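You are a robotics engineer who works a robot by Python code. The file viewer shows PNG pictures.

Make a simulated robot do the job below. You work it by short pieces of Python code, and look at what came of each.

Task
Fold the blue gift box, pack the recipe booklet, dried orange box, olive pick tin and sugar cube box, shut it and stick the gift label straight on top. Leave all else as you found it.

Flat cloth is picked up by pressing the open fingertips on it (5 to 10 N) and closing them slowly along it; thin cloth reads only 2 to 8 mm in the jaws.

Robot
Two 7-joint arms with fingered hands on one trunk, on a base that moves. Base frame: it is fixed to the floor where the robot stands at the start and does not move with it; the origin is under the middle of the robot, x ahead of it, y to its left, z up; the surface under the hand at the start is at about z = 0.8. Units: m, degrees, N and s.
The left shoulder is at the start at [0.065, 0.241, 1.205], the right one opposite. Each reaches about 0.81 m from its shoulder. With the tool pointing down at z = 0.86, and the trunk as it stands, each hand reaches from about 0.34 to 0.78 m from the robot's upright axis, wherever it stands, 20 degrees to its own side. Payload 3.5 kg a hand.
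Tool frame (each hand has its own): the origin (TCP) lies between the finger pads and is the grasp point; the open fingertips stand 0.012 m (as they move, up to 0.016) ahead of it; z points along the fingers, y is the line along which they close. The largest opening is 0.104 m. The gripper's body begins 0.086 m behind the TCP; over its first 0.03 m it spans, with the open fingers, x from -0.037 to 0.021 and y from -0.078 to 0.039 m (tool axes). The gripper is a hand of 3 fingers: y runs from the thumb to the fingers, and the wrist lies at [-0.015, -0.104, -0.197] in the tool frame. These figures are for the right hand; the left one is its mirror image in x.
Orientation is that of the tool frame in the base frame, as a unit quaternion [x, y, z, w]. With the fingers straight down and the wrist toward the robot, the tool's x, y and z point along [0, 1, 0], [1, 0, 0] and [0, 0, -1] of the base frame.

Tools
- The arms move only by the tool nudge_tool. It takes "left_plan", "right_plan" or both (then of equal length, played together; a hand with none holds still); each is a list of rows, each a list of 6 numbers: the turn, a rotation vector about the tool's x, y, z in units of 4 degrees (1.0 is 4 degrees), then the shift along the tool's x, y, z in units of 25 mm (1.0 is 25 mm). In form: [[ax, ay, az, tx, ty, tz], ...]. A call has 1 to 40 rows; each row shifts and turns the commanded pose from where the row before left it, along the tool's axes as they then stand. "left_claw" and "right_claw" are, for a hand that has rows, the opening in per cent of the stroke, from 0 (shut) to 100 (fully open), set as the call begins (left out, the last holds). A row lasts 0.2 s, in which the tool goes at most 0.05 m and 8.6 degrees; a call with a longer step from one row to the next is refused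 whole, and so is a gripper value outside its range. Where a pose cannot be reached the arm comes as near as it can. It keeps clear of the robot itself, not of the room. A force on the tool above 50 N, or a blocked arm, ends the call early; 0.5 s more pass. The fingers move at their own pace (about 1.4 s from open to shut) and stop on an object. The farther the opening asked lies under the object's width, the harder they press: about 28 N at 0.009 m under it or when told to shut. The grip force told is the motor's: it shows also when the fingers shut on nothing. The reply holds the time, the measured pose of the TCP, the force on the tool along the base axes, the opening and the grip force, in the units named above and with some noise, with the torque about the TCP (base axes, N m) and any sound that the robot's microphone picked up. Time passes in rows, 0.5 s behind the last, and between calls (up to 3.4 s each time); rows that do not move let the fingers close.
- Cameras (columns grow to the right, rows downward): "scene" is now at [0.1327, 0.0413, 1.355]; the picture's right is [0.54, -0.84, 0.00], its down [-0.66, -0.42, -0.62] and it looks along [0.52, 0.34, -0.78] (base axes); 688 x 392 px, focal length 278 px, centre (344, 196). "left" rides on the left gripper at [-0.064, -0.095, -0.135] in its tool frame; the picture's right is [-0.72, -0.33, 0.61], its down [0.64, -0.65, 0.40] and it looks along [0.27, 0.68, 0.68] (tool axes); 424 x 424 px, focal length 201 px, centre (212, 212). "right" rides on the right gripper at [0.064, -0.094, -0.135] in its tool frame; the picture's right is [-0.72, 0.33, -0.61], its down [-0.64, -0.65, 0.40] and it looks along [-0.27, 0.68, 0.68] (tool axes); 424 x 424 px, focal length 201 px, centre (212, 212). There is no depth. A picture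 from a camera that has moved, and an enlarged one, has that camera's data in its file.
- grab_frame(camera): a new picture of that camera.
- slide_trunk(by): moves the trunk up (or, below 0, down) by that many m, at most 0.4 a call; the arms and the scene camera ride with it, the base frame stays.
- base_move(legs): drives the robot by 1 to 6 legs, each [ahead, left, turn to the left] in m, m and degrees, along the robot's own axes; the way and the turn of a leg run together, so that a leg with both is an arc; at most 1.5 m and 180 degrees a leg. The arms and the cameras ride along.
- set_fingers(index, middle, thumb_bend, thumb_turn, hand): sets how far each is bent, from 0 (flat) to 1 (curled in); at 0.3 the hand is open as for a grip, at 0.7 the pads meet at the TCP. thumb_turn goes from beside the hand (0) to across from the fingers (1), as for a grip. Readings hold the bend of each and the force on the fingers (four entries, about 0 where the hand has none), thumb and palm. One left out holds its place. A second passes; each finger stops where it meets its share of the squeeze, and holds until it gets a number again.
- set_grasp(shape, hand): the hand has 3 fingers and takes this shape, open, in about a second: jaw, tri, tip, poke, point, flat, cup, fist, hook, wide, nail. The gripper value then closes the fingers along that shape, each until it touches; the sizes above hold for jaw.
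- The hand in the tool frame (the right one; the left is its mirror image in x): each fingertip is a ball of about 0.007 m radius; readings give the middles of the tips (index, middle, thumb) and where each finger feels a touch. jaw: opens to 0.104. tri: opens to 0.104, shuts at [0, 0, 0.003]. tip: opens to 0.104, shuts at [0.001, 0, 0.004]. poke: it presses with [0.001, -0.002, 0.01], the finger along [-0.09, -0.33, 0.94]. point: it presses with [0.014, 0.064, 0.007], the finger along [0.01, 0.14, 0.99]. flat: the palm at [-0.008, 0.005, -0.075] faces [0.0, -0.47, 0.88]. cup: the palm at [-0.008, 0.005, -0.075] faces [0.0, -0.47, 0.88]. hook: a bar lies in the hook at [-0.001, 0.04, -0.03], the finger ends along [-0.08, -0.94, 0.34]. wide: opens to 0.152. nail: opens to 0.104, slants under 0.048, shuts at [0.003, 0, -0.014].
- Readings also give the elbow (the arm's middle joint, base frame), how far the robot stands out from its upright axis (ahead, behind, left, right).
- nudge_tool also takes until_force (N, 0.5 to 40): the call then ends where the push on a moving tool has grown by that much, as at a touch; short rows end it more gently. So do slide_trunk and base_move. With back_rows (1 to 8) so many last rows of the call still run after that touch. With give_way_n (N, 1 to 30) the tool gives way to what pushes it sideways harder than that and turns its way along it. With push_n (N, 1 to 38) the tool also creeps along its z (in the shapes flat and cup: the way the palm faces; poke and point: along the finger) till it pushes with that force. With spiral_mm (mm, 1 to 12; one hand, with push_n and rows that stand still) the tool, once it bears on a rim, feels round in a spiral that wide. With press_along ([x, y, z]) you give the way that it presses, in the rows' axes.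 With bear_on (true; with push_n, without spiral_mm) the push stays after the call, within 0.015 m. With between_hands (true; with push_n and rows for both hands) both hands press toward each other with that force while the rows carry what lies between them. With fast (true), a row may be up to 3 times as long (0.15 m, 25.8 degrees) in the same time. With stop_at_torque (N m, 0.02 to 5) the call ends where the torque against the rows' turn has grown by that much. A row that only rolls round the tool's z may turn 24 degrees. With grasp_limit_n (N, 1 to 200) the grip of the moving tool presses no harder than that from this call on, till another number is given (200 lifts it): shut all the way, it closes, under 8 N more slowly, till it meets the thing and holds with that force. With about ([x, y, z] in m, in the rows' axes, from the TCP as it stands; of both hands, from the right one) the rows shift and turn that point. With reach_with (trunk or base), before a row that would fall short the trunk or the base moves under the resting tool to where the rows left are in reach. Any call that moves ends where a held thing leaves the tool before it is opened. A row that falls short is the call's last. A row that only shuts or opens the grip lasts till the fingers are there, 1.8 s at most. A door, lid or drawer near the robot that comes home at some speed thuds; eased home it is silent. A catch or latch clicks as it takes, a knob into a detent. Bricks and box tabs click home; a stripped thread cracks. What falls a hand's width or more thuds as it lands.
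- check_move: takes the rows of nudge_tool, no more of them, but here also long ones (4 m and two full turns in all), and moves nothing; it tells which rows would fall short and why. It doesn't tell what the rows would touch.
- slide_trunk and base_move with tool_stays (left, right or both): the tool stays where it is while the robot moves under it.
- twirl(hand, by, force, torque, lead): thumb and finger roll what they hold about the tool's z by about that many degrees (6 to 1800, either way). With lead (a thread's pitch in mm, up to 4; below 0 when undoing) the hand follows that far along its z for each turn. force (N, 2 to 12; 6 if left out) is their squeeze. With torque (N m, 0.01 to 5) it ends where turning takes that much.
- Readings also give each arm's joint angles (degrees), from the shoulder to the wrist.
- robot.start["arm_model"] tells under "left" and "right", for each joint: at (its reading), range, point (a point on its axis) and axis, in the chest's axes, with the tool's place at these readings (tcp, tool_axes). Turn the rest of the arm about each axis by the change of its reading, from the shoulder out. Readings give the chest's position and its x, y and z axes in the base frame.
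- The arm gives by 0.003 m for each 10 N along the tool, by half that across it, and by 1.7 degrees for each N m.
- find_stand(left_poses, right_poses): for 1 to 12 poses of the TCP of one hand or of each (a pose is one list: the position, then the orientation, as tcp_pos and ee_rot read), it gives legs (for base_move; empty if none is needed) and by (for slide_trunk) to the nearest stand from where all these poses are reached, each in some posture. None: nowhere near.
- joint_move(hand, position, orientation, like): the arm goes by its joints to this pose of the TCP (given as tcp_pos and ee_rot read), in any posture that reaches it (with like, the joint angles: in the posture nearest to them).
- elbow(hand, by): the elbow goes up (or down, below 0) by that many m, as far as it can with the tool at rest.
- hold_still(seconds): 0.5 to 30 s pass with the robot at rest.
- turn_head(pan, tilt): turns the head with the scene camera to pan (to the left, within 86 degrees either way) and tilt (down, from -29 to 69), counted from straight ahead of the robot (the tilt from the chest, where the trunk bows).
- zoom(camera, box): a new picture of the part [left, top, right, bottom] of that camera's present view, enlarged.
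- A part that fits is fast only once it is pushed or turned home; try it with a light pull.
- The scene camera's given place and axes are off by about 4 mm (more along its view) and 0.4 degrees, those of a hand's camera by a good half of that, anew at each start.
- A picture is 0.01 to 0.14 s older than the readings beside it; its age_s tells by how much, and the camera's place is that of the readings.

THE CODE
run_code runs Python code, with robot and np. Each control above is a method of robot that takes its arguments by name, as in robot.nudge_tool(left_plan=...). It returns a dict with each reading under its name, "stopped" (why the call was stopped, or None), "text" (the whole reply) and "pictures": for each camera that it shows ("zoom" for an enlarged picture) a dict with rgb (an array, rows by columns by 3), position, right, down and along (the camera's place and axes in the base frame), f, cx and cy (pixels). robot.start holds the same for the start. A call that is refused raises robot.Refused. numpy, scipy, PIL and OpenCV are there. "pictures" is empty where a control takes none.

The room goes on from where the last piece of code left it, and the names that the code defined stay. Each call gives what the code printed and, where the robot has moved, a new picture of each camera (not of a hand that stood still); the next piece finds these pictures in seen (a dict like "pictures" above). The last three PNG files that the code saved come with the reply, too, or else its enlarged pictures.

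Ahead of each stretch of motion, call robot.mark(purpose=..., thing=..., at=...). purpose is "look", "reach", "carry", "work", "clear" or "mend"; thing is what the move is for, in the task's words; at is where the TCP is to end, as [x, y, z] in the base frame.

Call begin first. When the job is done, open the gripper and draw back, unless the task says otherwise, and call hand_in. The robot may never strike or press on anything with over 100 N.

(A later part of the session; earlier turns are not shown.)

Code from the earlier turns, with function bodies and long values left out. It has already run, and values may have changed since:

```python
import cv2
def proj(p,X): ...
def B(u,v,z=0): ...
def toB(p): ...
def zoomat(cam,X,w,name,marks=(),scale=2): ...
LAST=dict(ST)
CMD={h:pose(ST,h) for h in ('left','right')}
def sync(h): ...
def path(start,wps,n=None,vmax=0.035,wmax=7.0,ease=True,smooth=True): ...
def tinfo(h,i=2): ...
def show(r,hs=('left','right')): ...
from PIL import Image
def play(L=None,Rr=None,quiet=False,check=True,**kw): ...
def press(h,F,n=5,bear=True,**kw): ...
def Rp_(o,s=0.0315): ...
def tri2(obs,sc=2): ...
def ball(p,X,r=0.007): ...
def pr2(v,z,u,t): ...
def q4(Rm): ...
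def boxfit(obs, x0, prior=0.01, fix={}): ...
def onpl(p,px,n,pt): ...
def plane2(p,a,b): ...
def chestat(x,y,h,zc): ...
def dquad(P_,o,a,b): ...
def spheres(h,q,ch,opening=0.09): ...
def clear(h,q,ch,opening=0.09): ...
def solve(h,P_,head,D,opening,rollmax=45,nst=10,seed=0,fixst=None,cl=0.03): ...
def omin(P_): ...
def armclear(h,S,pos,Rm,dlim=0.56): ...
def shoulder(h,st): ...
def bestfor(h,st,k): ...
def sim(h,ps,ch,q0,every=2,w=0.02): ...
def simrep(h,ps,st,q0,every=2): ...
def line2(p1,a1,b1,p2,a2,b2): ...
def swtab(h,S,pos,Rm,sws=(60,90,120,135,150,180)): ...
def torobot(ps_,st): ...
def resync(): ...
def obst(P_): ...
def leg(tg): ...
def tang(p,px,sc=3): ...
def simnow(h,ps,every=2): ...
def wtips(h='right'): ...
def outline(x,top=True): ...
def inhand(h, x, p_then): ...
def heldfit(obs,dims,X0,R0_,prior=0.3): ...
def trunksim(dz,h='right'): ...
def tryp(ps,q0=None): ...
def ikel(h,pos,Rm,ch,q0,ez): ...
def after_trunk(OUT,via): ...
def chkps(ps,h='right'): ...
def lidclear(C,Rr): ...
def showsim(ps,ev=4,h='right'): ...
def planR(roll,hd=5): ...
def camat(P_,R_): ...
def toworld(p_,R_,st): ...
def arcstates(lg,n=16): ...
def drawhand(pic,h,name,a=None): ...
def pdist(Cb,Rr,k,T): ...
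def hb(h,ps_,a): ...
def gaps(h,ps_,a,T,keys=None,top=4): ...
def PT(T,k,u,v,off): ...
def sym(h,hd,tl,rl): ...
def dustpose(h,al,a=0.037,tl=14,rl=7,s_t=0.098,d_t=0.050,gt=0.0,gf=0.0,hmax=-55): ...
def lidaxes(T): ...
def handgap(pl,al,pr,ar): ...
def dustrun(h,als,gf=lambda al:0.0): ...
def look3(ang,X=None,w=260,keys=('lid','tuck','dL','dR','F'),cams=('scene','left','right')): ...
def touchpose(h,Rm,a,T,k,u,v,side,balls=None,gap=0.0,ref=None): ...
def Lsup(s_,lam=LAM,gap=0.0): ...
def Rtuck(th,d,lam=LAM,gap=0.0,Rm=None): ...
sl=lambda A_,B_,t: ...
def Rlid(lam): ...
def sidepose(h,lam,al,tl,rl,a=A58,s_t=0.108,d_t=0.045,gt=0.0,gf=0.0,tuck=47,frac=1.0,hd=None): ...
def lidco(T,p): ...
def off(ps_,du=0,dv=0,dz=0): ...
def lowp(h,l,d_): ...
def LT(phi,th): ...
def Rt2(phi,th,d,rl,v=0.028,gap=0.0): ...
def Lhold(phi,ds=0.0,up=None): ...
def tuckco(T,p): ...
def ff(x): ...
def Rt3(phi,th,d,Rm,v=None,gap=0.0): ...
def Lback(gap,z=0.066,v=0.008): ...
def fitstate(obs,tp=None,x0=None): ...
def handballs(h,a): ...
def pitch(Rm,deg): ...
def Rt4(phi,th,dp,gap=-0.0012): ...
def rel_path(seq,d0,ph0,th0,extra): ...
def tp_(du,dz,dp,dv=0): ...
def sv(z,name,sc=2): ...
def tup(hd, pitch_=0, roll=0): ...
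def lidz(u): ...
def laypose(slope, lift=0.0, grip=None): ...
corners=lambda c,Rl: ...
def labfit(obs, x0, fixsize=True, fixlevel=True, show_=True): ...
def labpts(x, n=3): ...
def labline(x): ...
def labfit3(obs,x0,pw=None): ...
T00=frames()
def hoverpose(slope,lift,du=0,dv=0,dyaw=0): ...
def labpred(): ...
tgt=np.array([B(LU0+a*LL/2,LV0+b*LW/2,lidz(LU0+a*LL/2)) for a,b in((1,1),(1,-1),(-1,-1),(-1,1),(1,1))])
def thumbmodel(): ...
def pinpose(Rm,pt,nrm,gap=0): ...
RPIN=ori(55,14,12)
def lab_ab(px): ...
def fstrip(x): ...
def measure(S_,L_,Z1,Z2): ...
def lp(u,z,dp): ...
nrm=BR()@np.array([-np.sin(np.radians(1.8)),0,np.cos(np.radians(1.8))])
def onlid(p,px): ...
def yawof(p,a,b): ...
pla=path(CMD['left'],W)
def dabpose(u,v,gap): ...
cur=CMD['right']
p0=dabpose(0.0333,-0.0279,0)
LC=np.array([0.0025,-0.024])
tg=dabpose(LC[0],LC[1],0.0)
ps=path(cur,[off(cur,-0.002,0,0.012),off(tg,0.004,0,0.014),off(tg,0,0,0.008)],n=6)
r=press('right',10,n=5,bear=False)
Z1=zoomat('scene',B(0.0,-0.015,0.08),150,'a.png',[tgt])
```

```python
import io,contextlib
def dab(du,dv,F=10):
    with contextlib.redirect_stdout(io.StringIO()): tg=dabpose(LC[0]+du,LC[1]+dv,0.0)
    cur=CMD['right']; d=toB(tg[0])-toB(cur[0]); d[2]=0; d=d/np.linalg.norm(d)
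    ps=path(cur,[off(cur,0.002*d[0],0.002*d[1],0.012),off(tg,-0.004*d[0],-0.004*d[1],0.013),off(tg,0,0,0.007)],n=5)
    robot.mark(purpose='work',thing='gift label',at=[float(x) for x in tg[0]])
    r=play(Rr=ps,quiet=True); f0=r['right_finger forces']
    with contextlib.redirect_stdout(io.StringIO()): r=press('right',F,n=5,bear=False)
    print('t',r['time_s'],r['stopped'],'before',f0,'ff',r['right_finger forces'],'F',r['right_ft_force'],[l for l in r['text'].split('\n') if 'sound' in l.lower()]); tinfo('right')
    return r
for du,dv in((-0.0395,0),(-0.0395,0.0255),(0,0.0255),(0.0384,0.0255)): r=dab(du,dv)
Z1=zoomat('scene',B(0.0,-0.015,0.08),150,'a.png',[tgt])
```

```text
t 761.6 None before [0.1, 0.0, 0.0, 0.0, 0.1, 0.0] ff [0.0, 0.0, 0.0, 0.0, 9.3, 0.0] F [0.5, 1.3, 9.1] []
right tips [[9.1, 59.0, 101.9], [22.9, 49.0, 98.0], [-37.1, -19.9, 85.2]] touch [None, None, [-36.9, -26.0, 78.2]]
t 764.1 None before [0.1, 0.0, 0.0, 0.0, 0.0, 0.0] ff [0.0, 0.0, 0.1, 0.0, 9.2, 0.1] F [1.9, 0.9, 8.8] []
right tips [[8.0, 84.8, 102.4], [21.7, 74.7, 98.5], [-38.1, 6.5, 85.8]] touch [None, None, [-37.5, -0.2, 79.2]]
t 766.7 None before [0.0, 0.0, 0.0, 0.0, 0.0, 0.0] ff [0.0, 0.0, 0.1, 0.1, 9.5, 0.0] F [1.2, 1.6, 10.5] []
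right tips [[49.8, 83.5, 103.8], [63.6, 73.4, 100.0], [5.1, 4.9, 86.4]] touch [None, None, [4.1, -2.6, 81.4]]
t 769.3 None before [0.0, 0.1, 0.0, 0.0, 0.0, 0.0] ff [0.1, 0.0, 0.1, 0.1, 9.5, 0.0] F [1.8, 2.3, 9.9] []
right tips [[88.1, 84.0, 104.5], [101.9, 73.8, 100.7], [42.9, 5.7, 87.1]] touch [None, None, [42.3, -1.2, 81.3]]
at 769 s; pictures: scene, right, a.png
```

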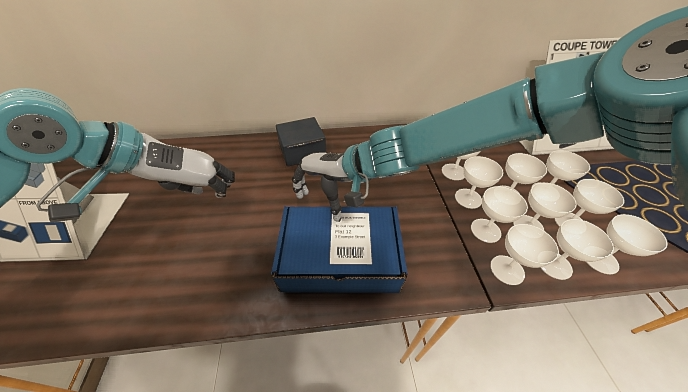

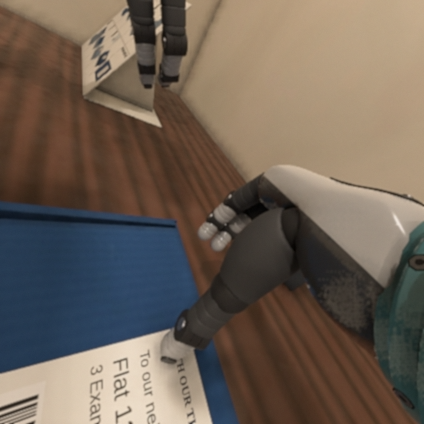

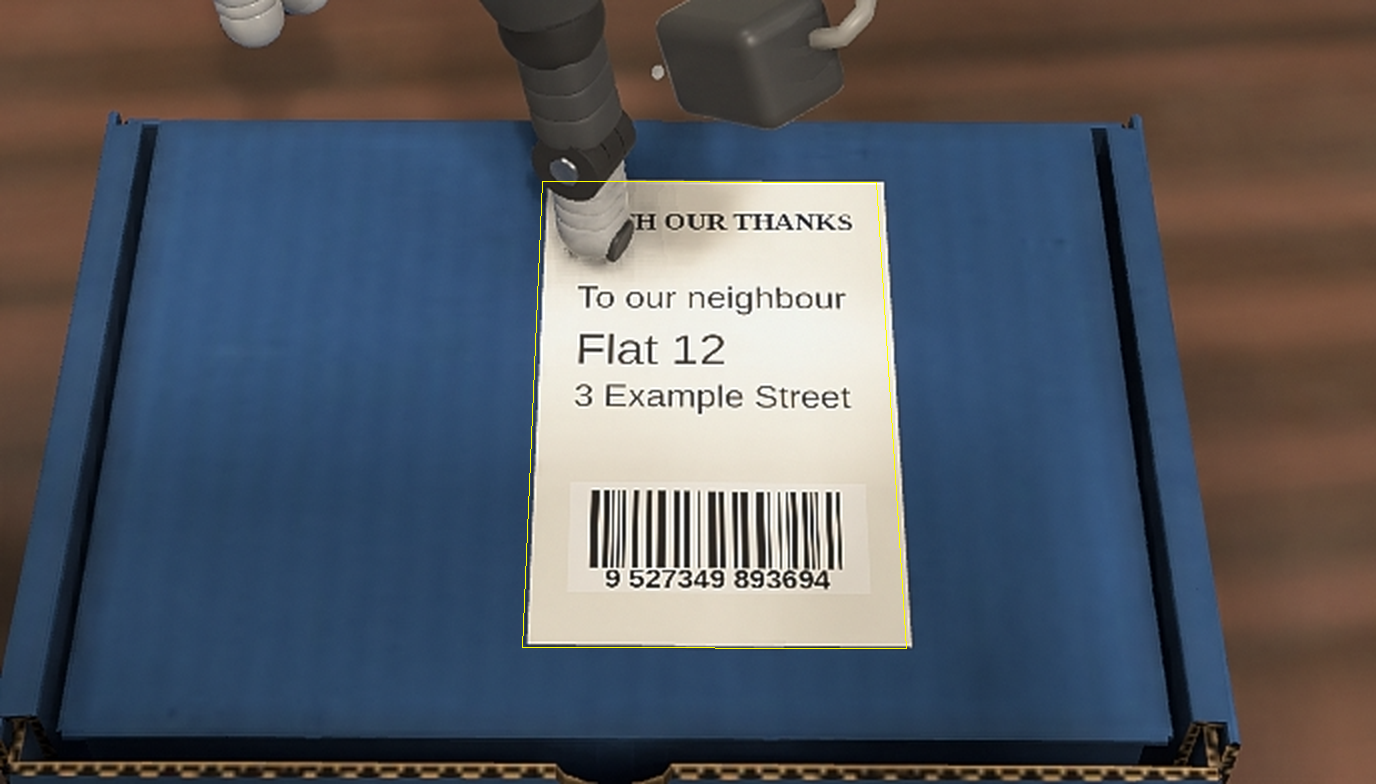

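```python
for du,dv in((0.0384,-0.0255),(0,-0.0255),(-0.0395,-0.0255)): r=dab(du,dv)
Z1=zoomat('scene',B(0.0,-0.015,0.08),150,'a.png',[tgt])
Z2=zoomat('left',B(0.0,-0.02,0.08),110,'b.png',[])
print(LAST['right_joint angles'])
```

```text
t 771.8 None before [0.0, 0.1, 0.0, 0.0, 0.0, 0.0] ff [0.0, 0.1, 0.0, 0.1, 9.3, 0.0] F [1.3, 1.7, 9.3] []
right tips [[85.3, 33.0, 103.6], [99.0, 22.9, 99.8], [40.1, -45.4, 86.5]] touch [None, None, [39.6, -52.1, 79.8]]
t 774.6 None before [0.0, 0.1, 0.0, 0.0, 0.0, 0.0] ff [0.0, 0.1, 0.1, 0.1, 9.8, 0.1] F [1.4, 1.1, 10.4] []
right tips [[47.7, 31.7, 103.9], [61.4, 21.6, 100.0], [1.6, -47.7, 86.9]] touch [None, None, [1.6, -53.9, 80.5]]
t 777.2 None before [0.1, 0.0, 0.0, 0.1, 0.1, 0.0] ff [0.0, 0.0, 0.2, 0.0, 9.5, 0.0] F [1.7, 1.2, 9.9] []
right tips [[11.2, 33.0, 101.5], [25.0, 23.0, 97.6], [-34.3, -46.9, 84.7]] touch [None, None, [-34.1, -51.7, 78.0]]
[98.6, 29.8, -116.9, 107.3, 41.4, -17.4, 63.9]
at 777 s; pictures: scene, right, a.png, b.png
```

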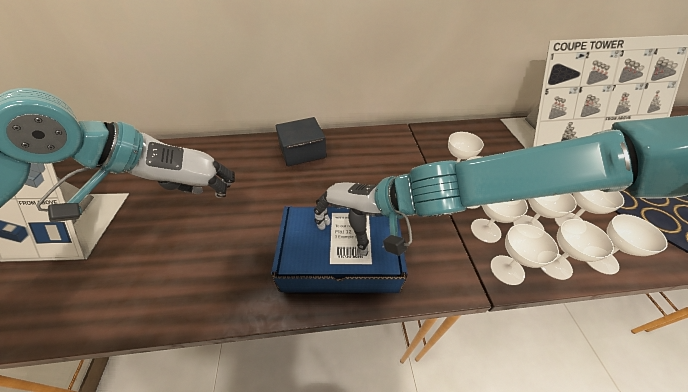

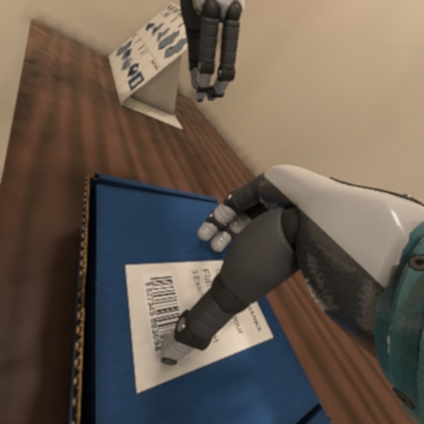

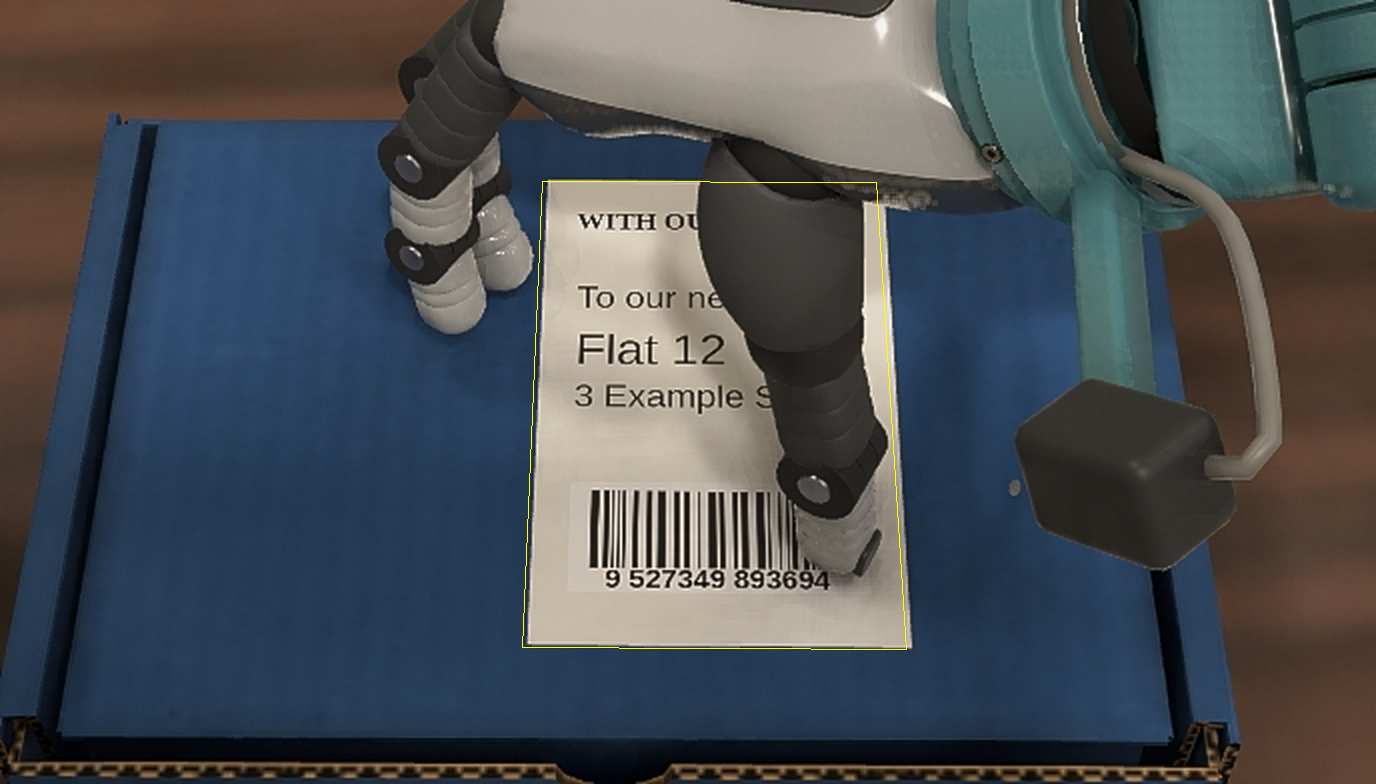

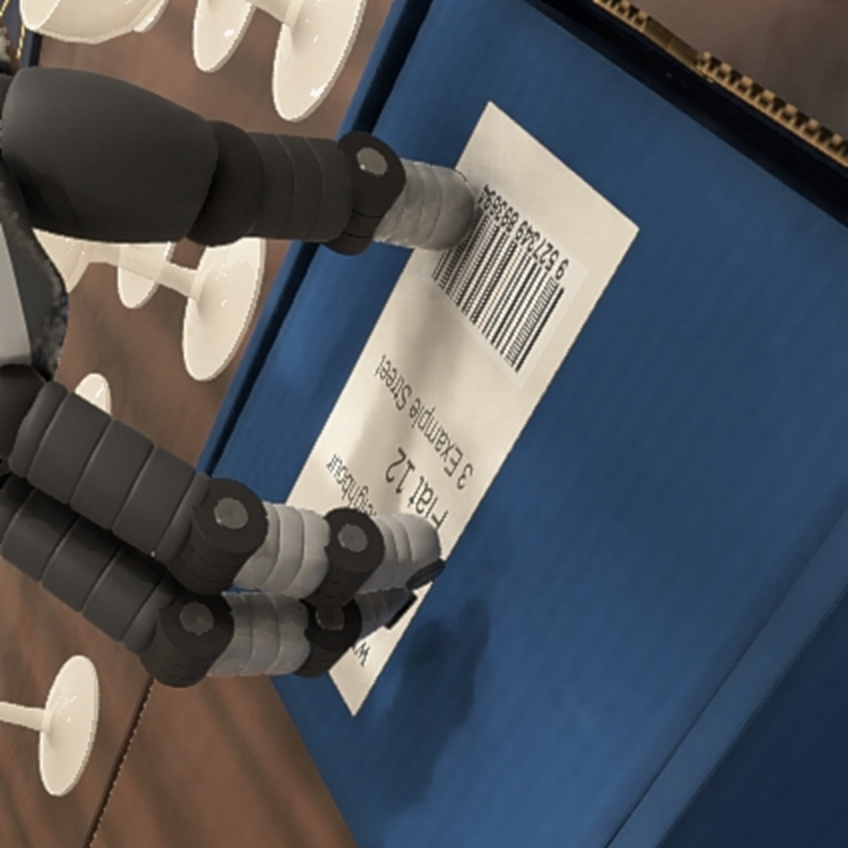

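```python
cur=CMD['right']; up=off(cur,0.002,0,0.03); end=(B(0.09,-0.05,0.235),cur[1])
p1=path(cur,[up],n=2,ease=False); p2=path(up,[off(up,0.02,-0.012,0.05),end])
print(chkps(p1+p2)); showsim(p1+p2,3)
robot.mark(purpose='clear',thing='gift label',at=[float(x) for x in end[0]])
r=play(Rr=p1,quiet=True)
r=play(L=[CMD['left']]*len(p2),Rr=p2,left_claw=100,right_claw=100)
Z1=zoomat('scene',B(-0.01,0.0,0.06),170,'a.png',[])
Z2=zoomat('left',B(0.0,0.0,0.06),200,'b.png',[])
Z3=zoomat('right',B(-0.0,0.0,0.08),300,'c.png',[])
```

```text
every row is in reach
    [ 0.47 -0.1   0.91] [ 100   31 -116  108   47  -18   60] [ 0.34 -0.49  1.19] [ 0.42 -0.25  1.07] 0 47 thumb
    [ 0.48 -0.11  0.96] [ 105   33 -112  109   67  -21   43] [ 0.33 -0.5   1.21] [ 0.43 -0.26  1.12] 0 94 thumb
    [ 0.52 -0.14  1.02] [101  38 -97 100  95 -32  11] [ 0.32 -0.52  1.2 ] [ 0.48 -0.29  1.18] 0 147 thumb
    [ 0.55 -0.17  1.03] [ 98  38 -90  94 102 -39   0] [ 0.32 -0.53  1.19] [ 0.5  -0.32  1.19] 0 162 thumb
worst (np.float64(0.047), 'thumb', 0)
t 779.9 stopped: 
  left B [ 30.7 220.9 179.4] err [ 0.7  0.9 -0.6] 0.2deg F(B) [-0.01  0.6  -0.7 ] w 0.0978 g 0.0 ff [0.0, 0.1, 0.0, 0.0, 0.0, 0.0] q [49, 58, -34, 116, 83, -68, -51]
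  right B [ 86.  -51.8 231.8] err [-4.  -1.8 -3.2] 0.7deg F(B) [0.4  0.01 0.3 ] w 0.0966 g 0.1 ff [0.0, 0.0, 0.0, 0.1, 0.0, 0.0] q [134, 22, -147, 95, 31, 18, 99]
at 782 s; pictures: scene, right, left, a.png, b.png, c.png
```

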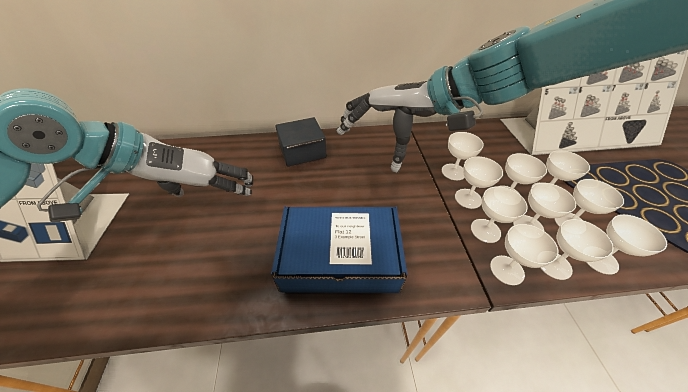

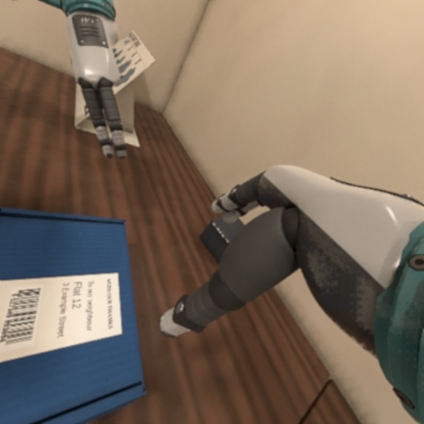

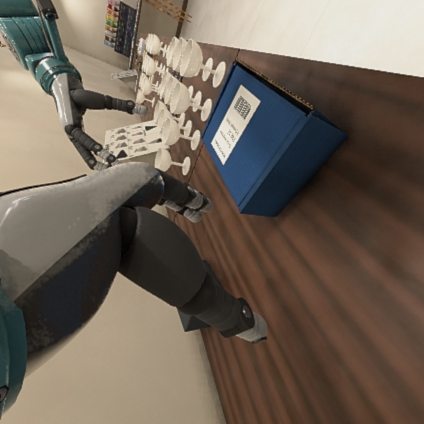

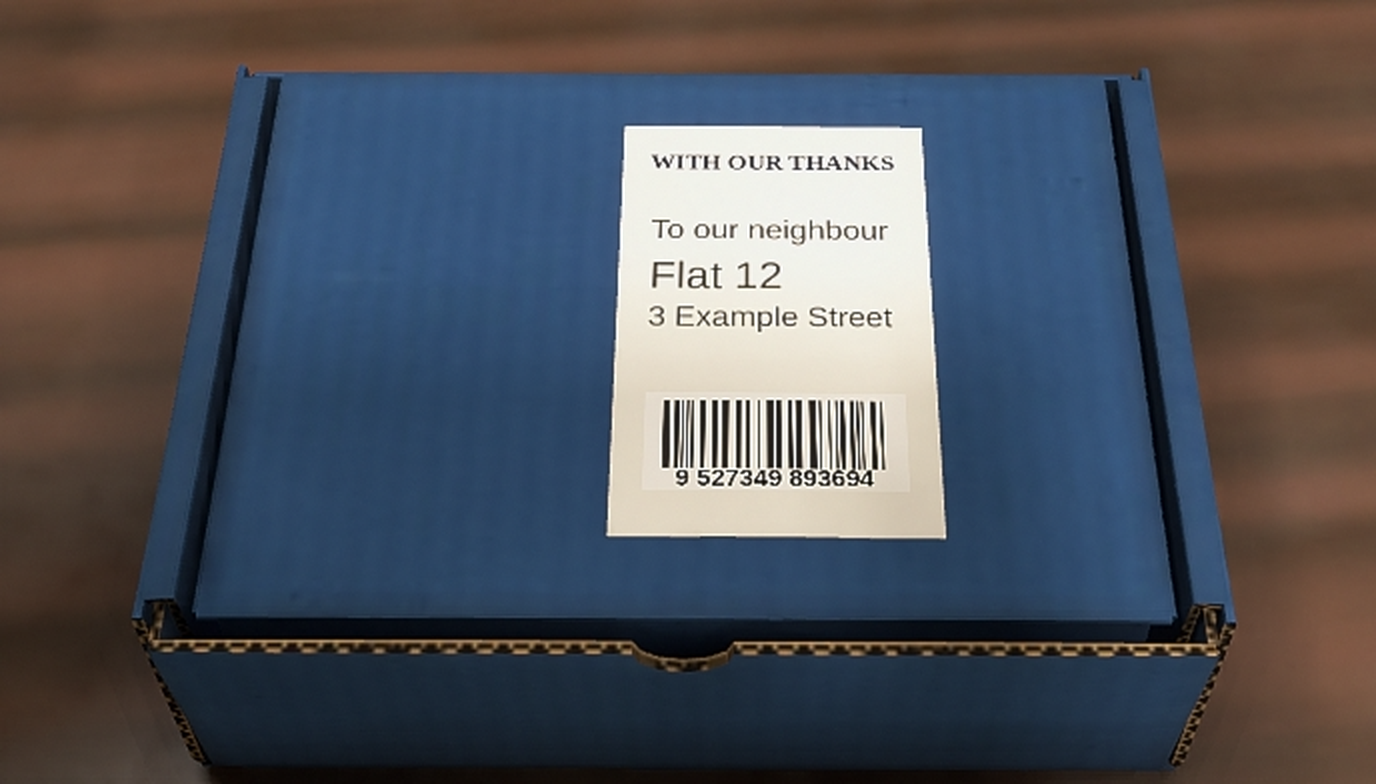

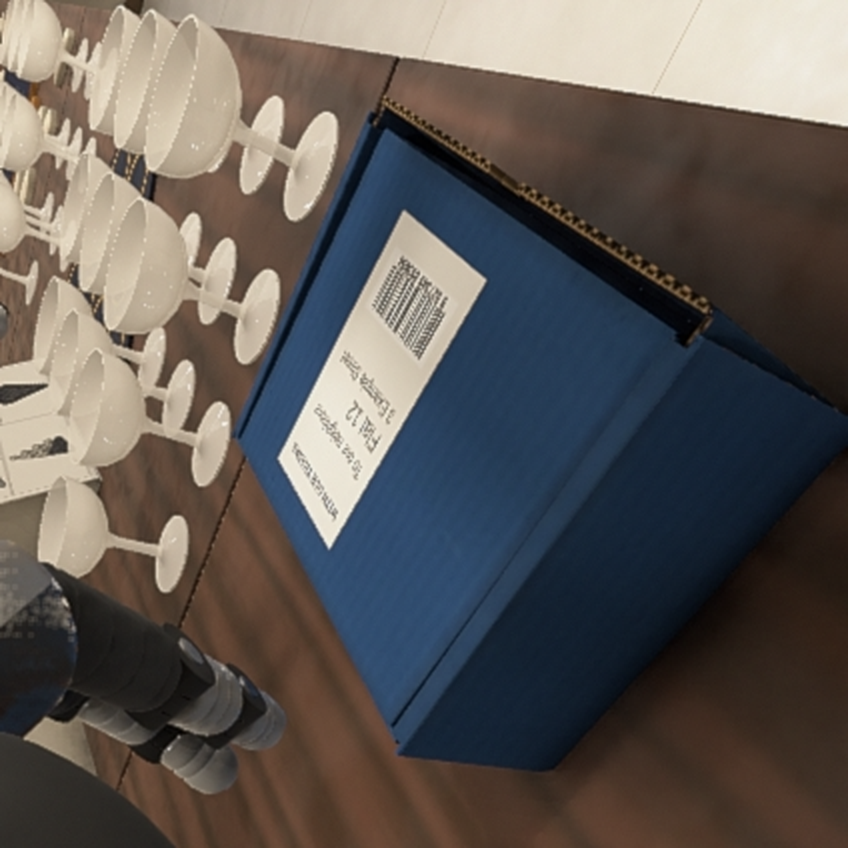

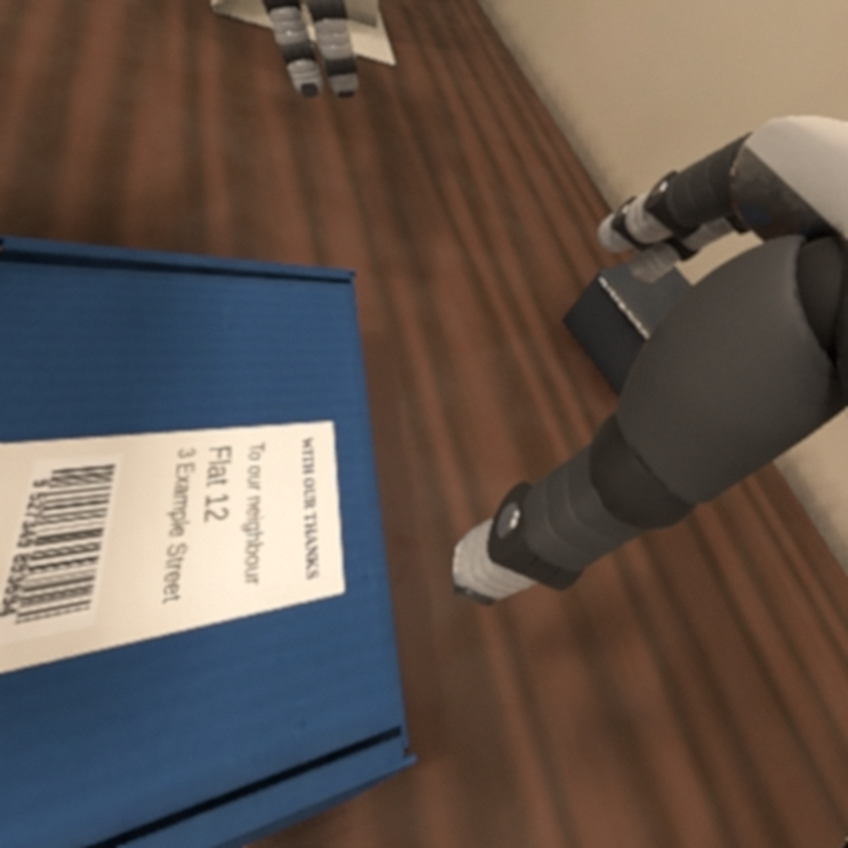

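```python
yawof(Z1,(624,126),(922,128)); yawof(Z1,(607,536),(946,539)); yawof(Z1,(624,126),(607,536)); yawof(Z1,(922,128),(946,539))
print('lid edges'); yawof(Z1,(283,73),(1104,76)); yawof(Z1,(195,614),(1175,620))
p0=robot.start['pictures']['scene']; p1=seen['scene']
def ortho(p,z=0.7995):
    xs=np.linspace(1.0,0.28,432); ys=np.linspace(0.75,-0.85,960); X,Y=np.meshgrid(xs,ys,indexing='ij')
    P=np.stack([X,Y,np.full_like(X,z)],-1).reshape(-1,3); uv=proj(p,P).reshape(432,960,2).astype(np.float32)
    return cv2.remap(p['rgb'].astype(np.uint8),uv[...,0],uv[...,1],cv2.INTER_LINEAR)
Image.fromarray(np.vstack([ortho(p0),ortho(p1)])).save('a.png')
```

```text
[56.3 17.2 81.4] [ 56.  -60.   81.4] len 77.2 ang -0.25
[-58.7  17.3  77.8] [-59.1 -59.4  77.8] len 76.7 ang -0.31
[56.3 17.2 81.4] [-58.7  17.3  77.8] len 115.1 ang -0.04
[ 56.  -60.   81.4] [-59.1 -59.4  77.8] len 115.2 ang -0.31
lid edges
[ 73.3 107.9  81.9] [  73.2 -108.9   81.9] len 216.8 ang -0.04
[-77.7 107.7  77.2] [ -78.2 -108.7   77.2] len 216.4 ang -0.12
at 782 s; pictures: a.png
```

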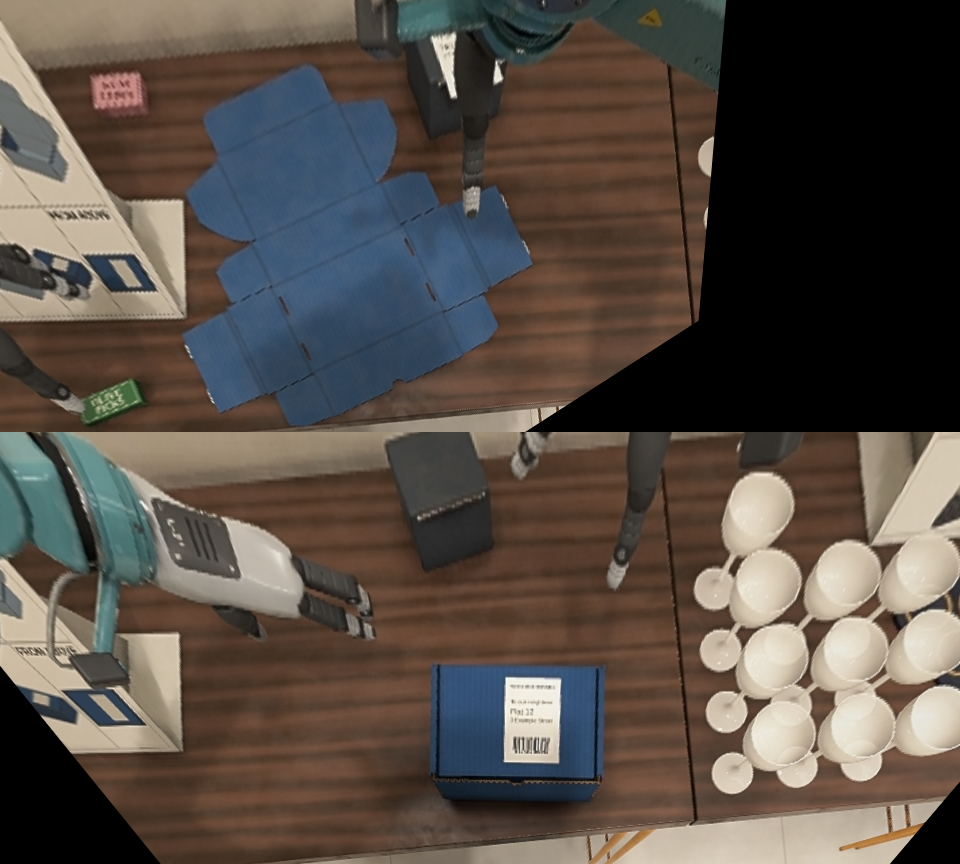

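Request:
hand_in()

```text
Handed in.
```

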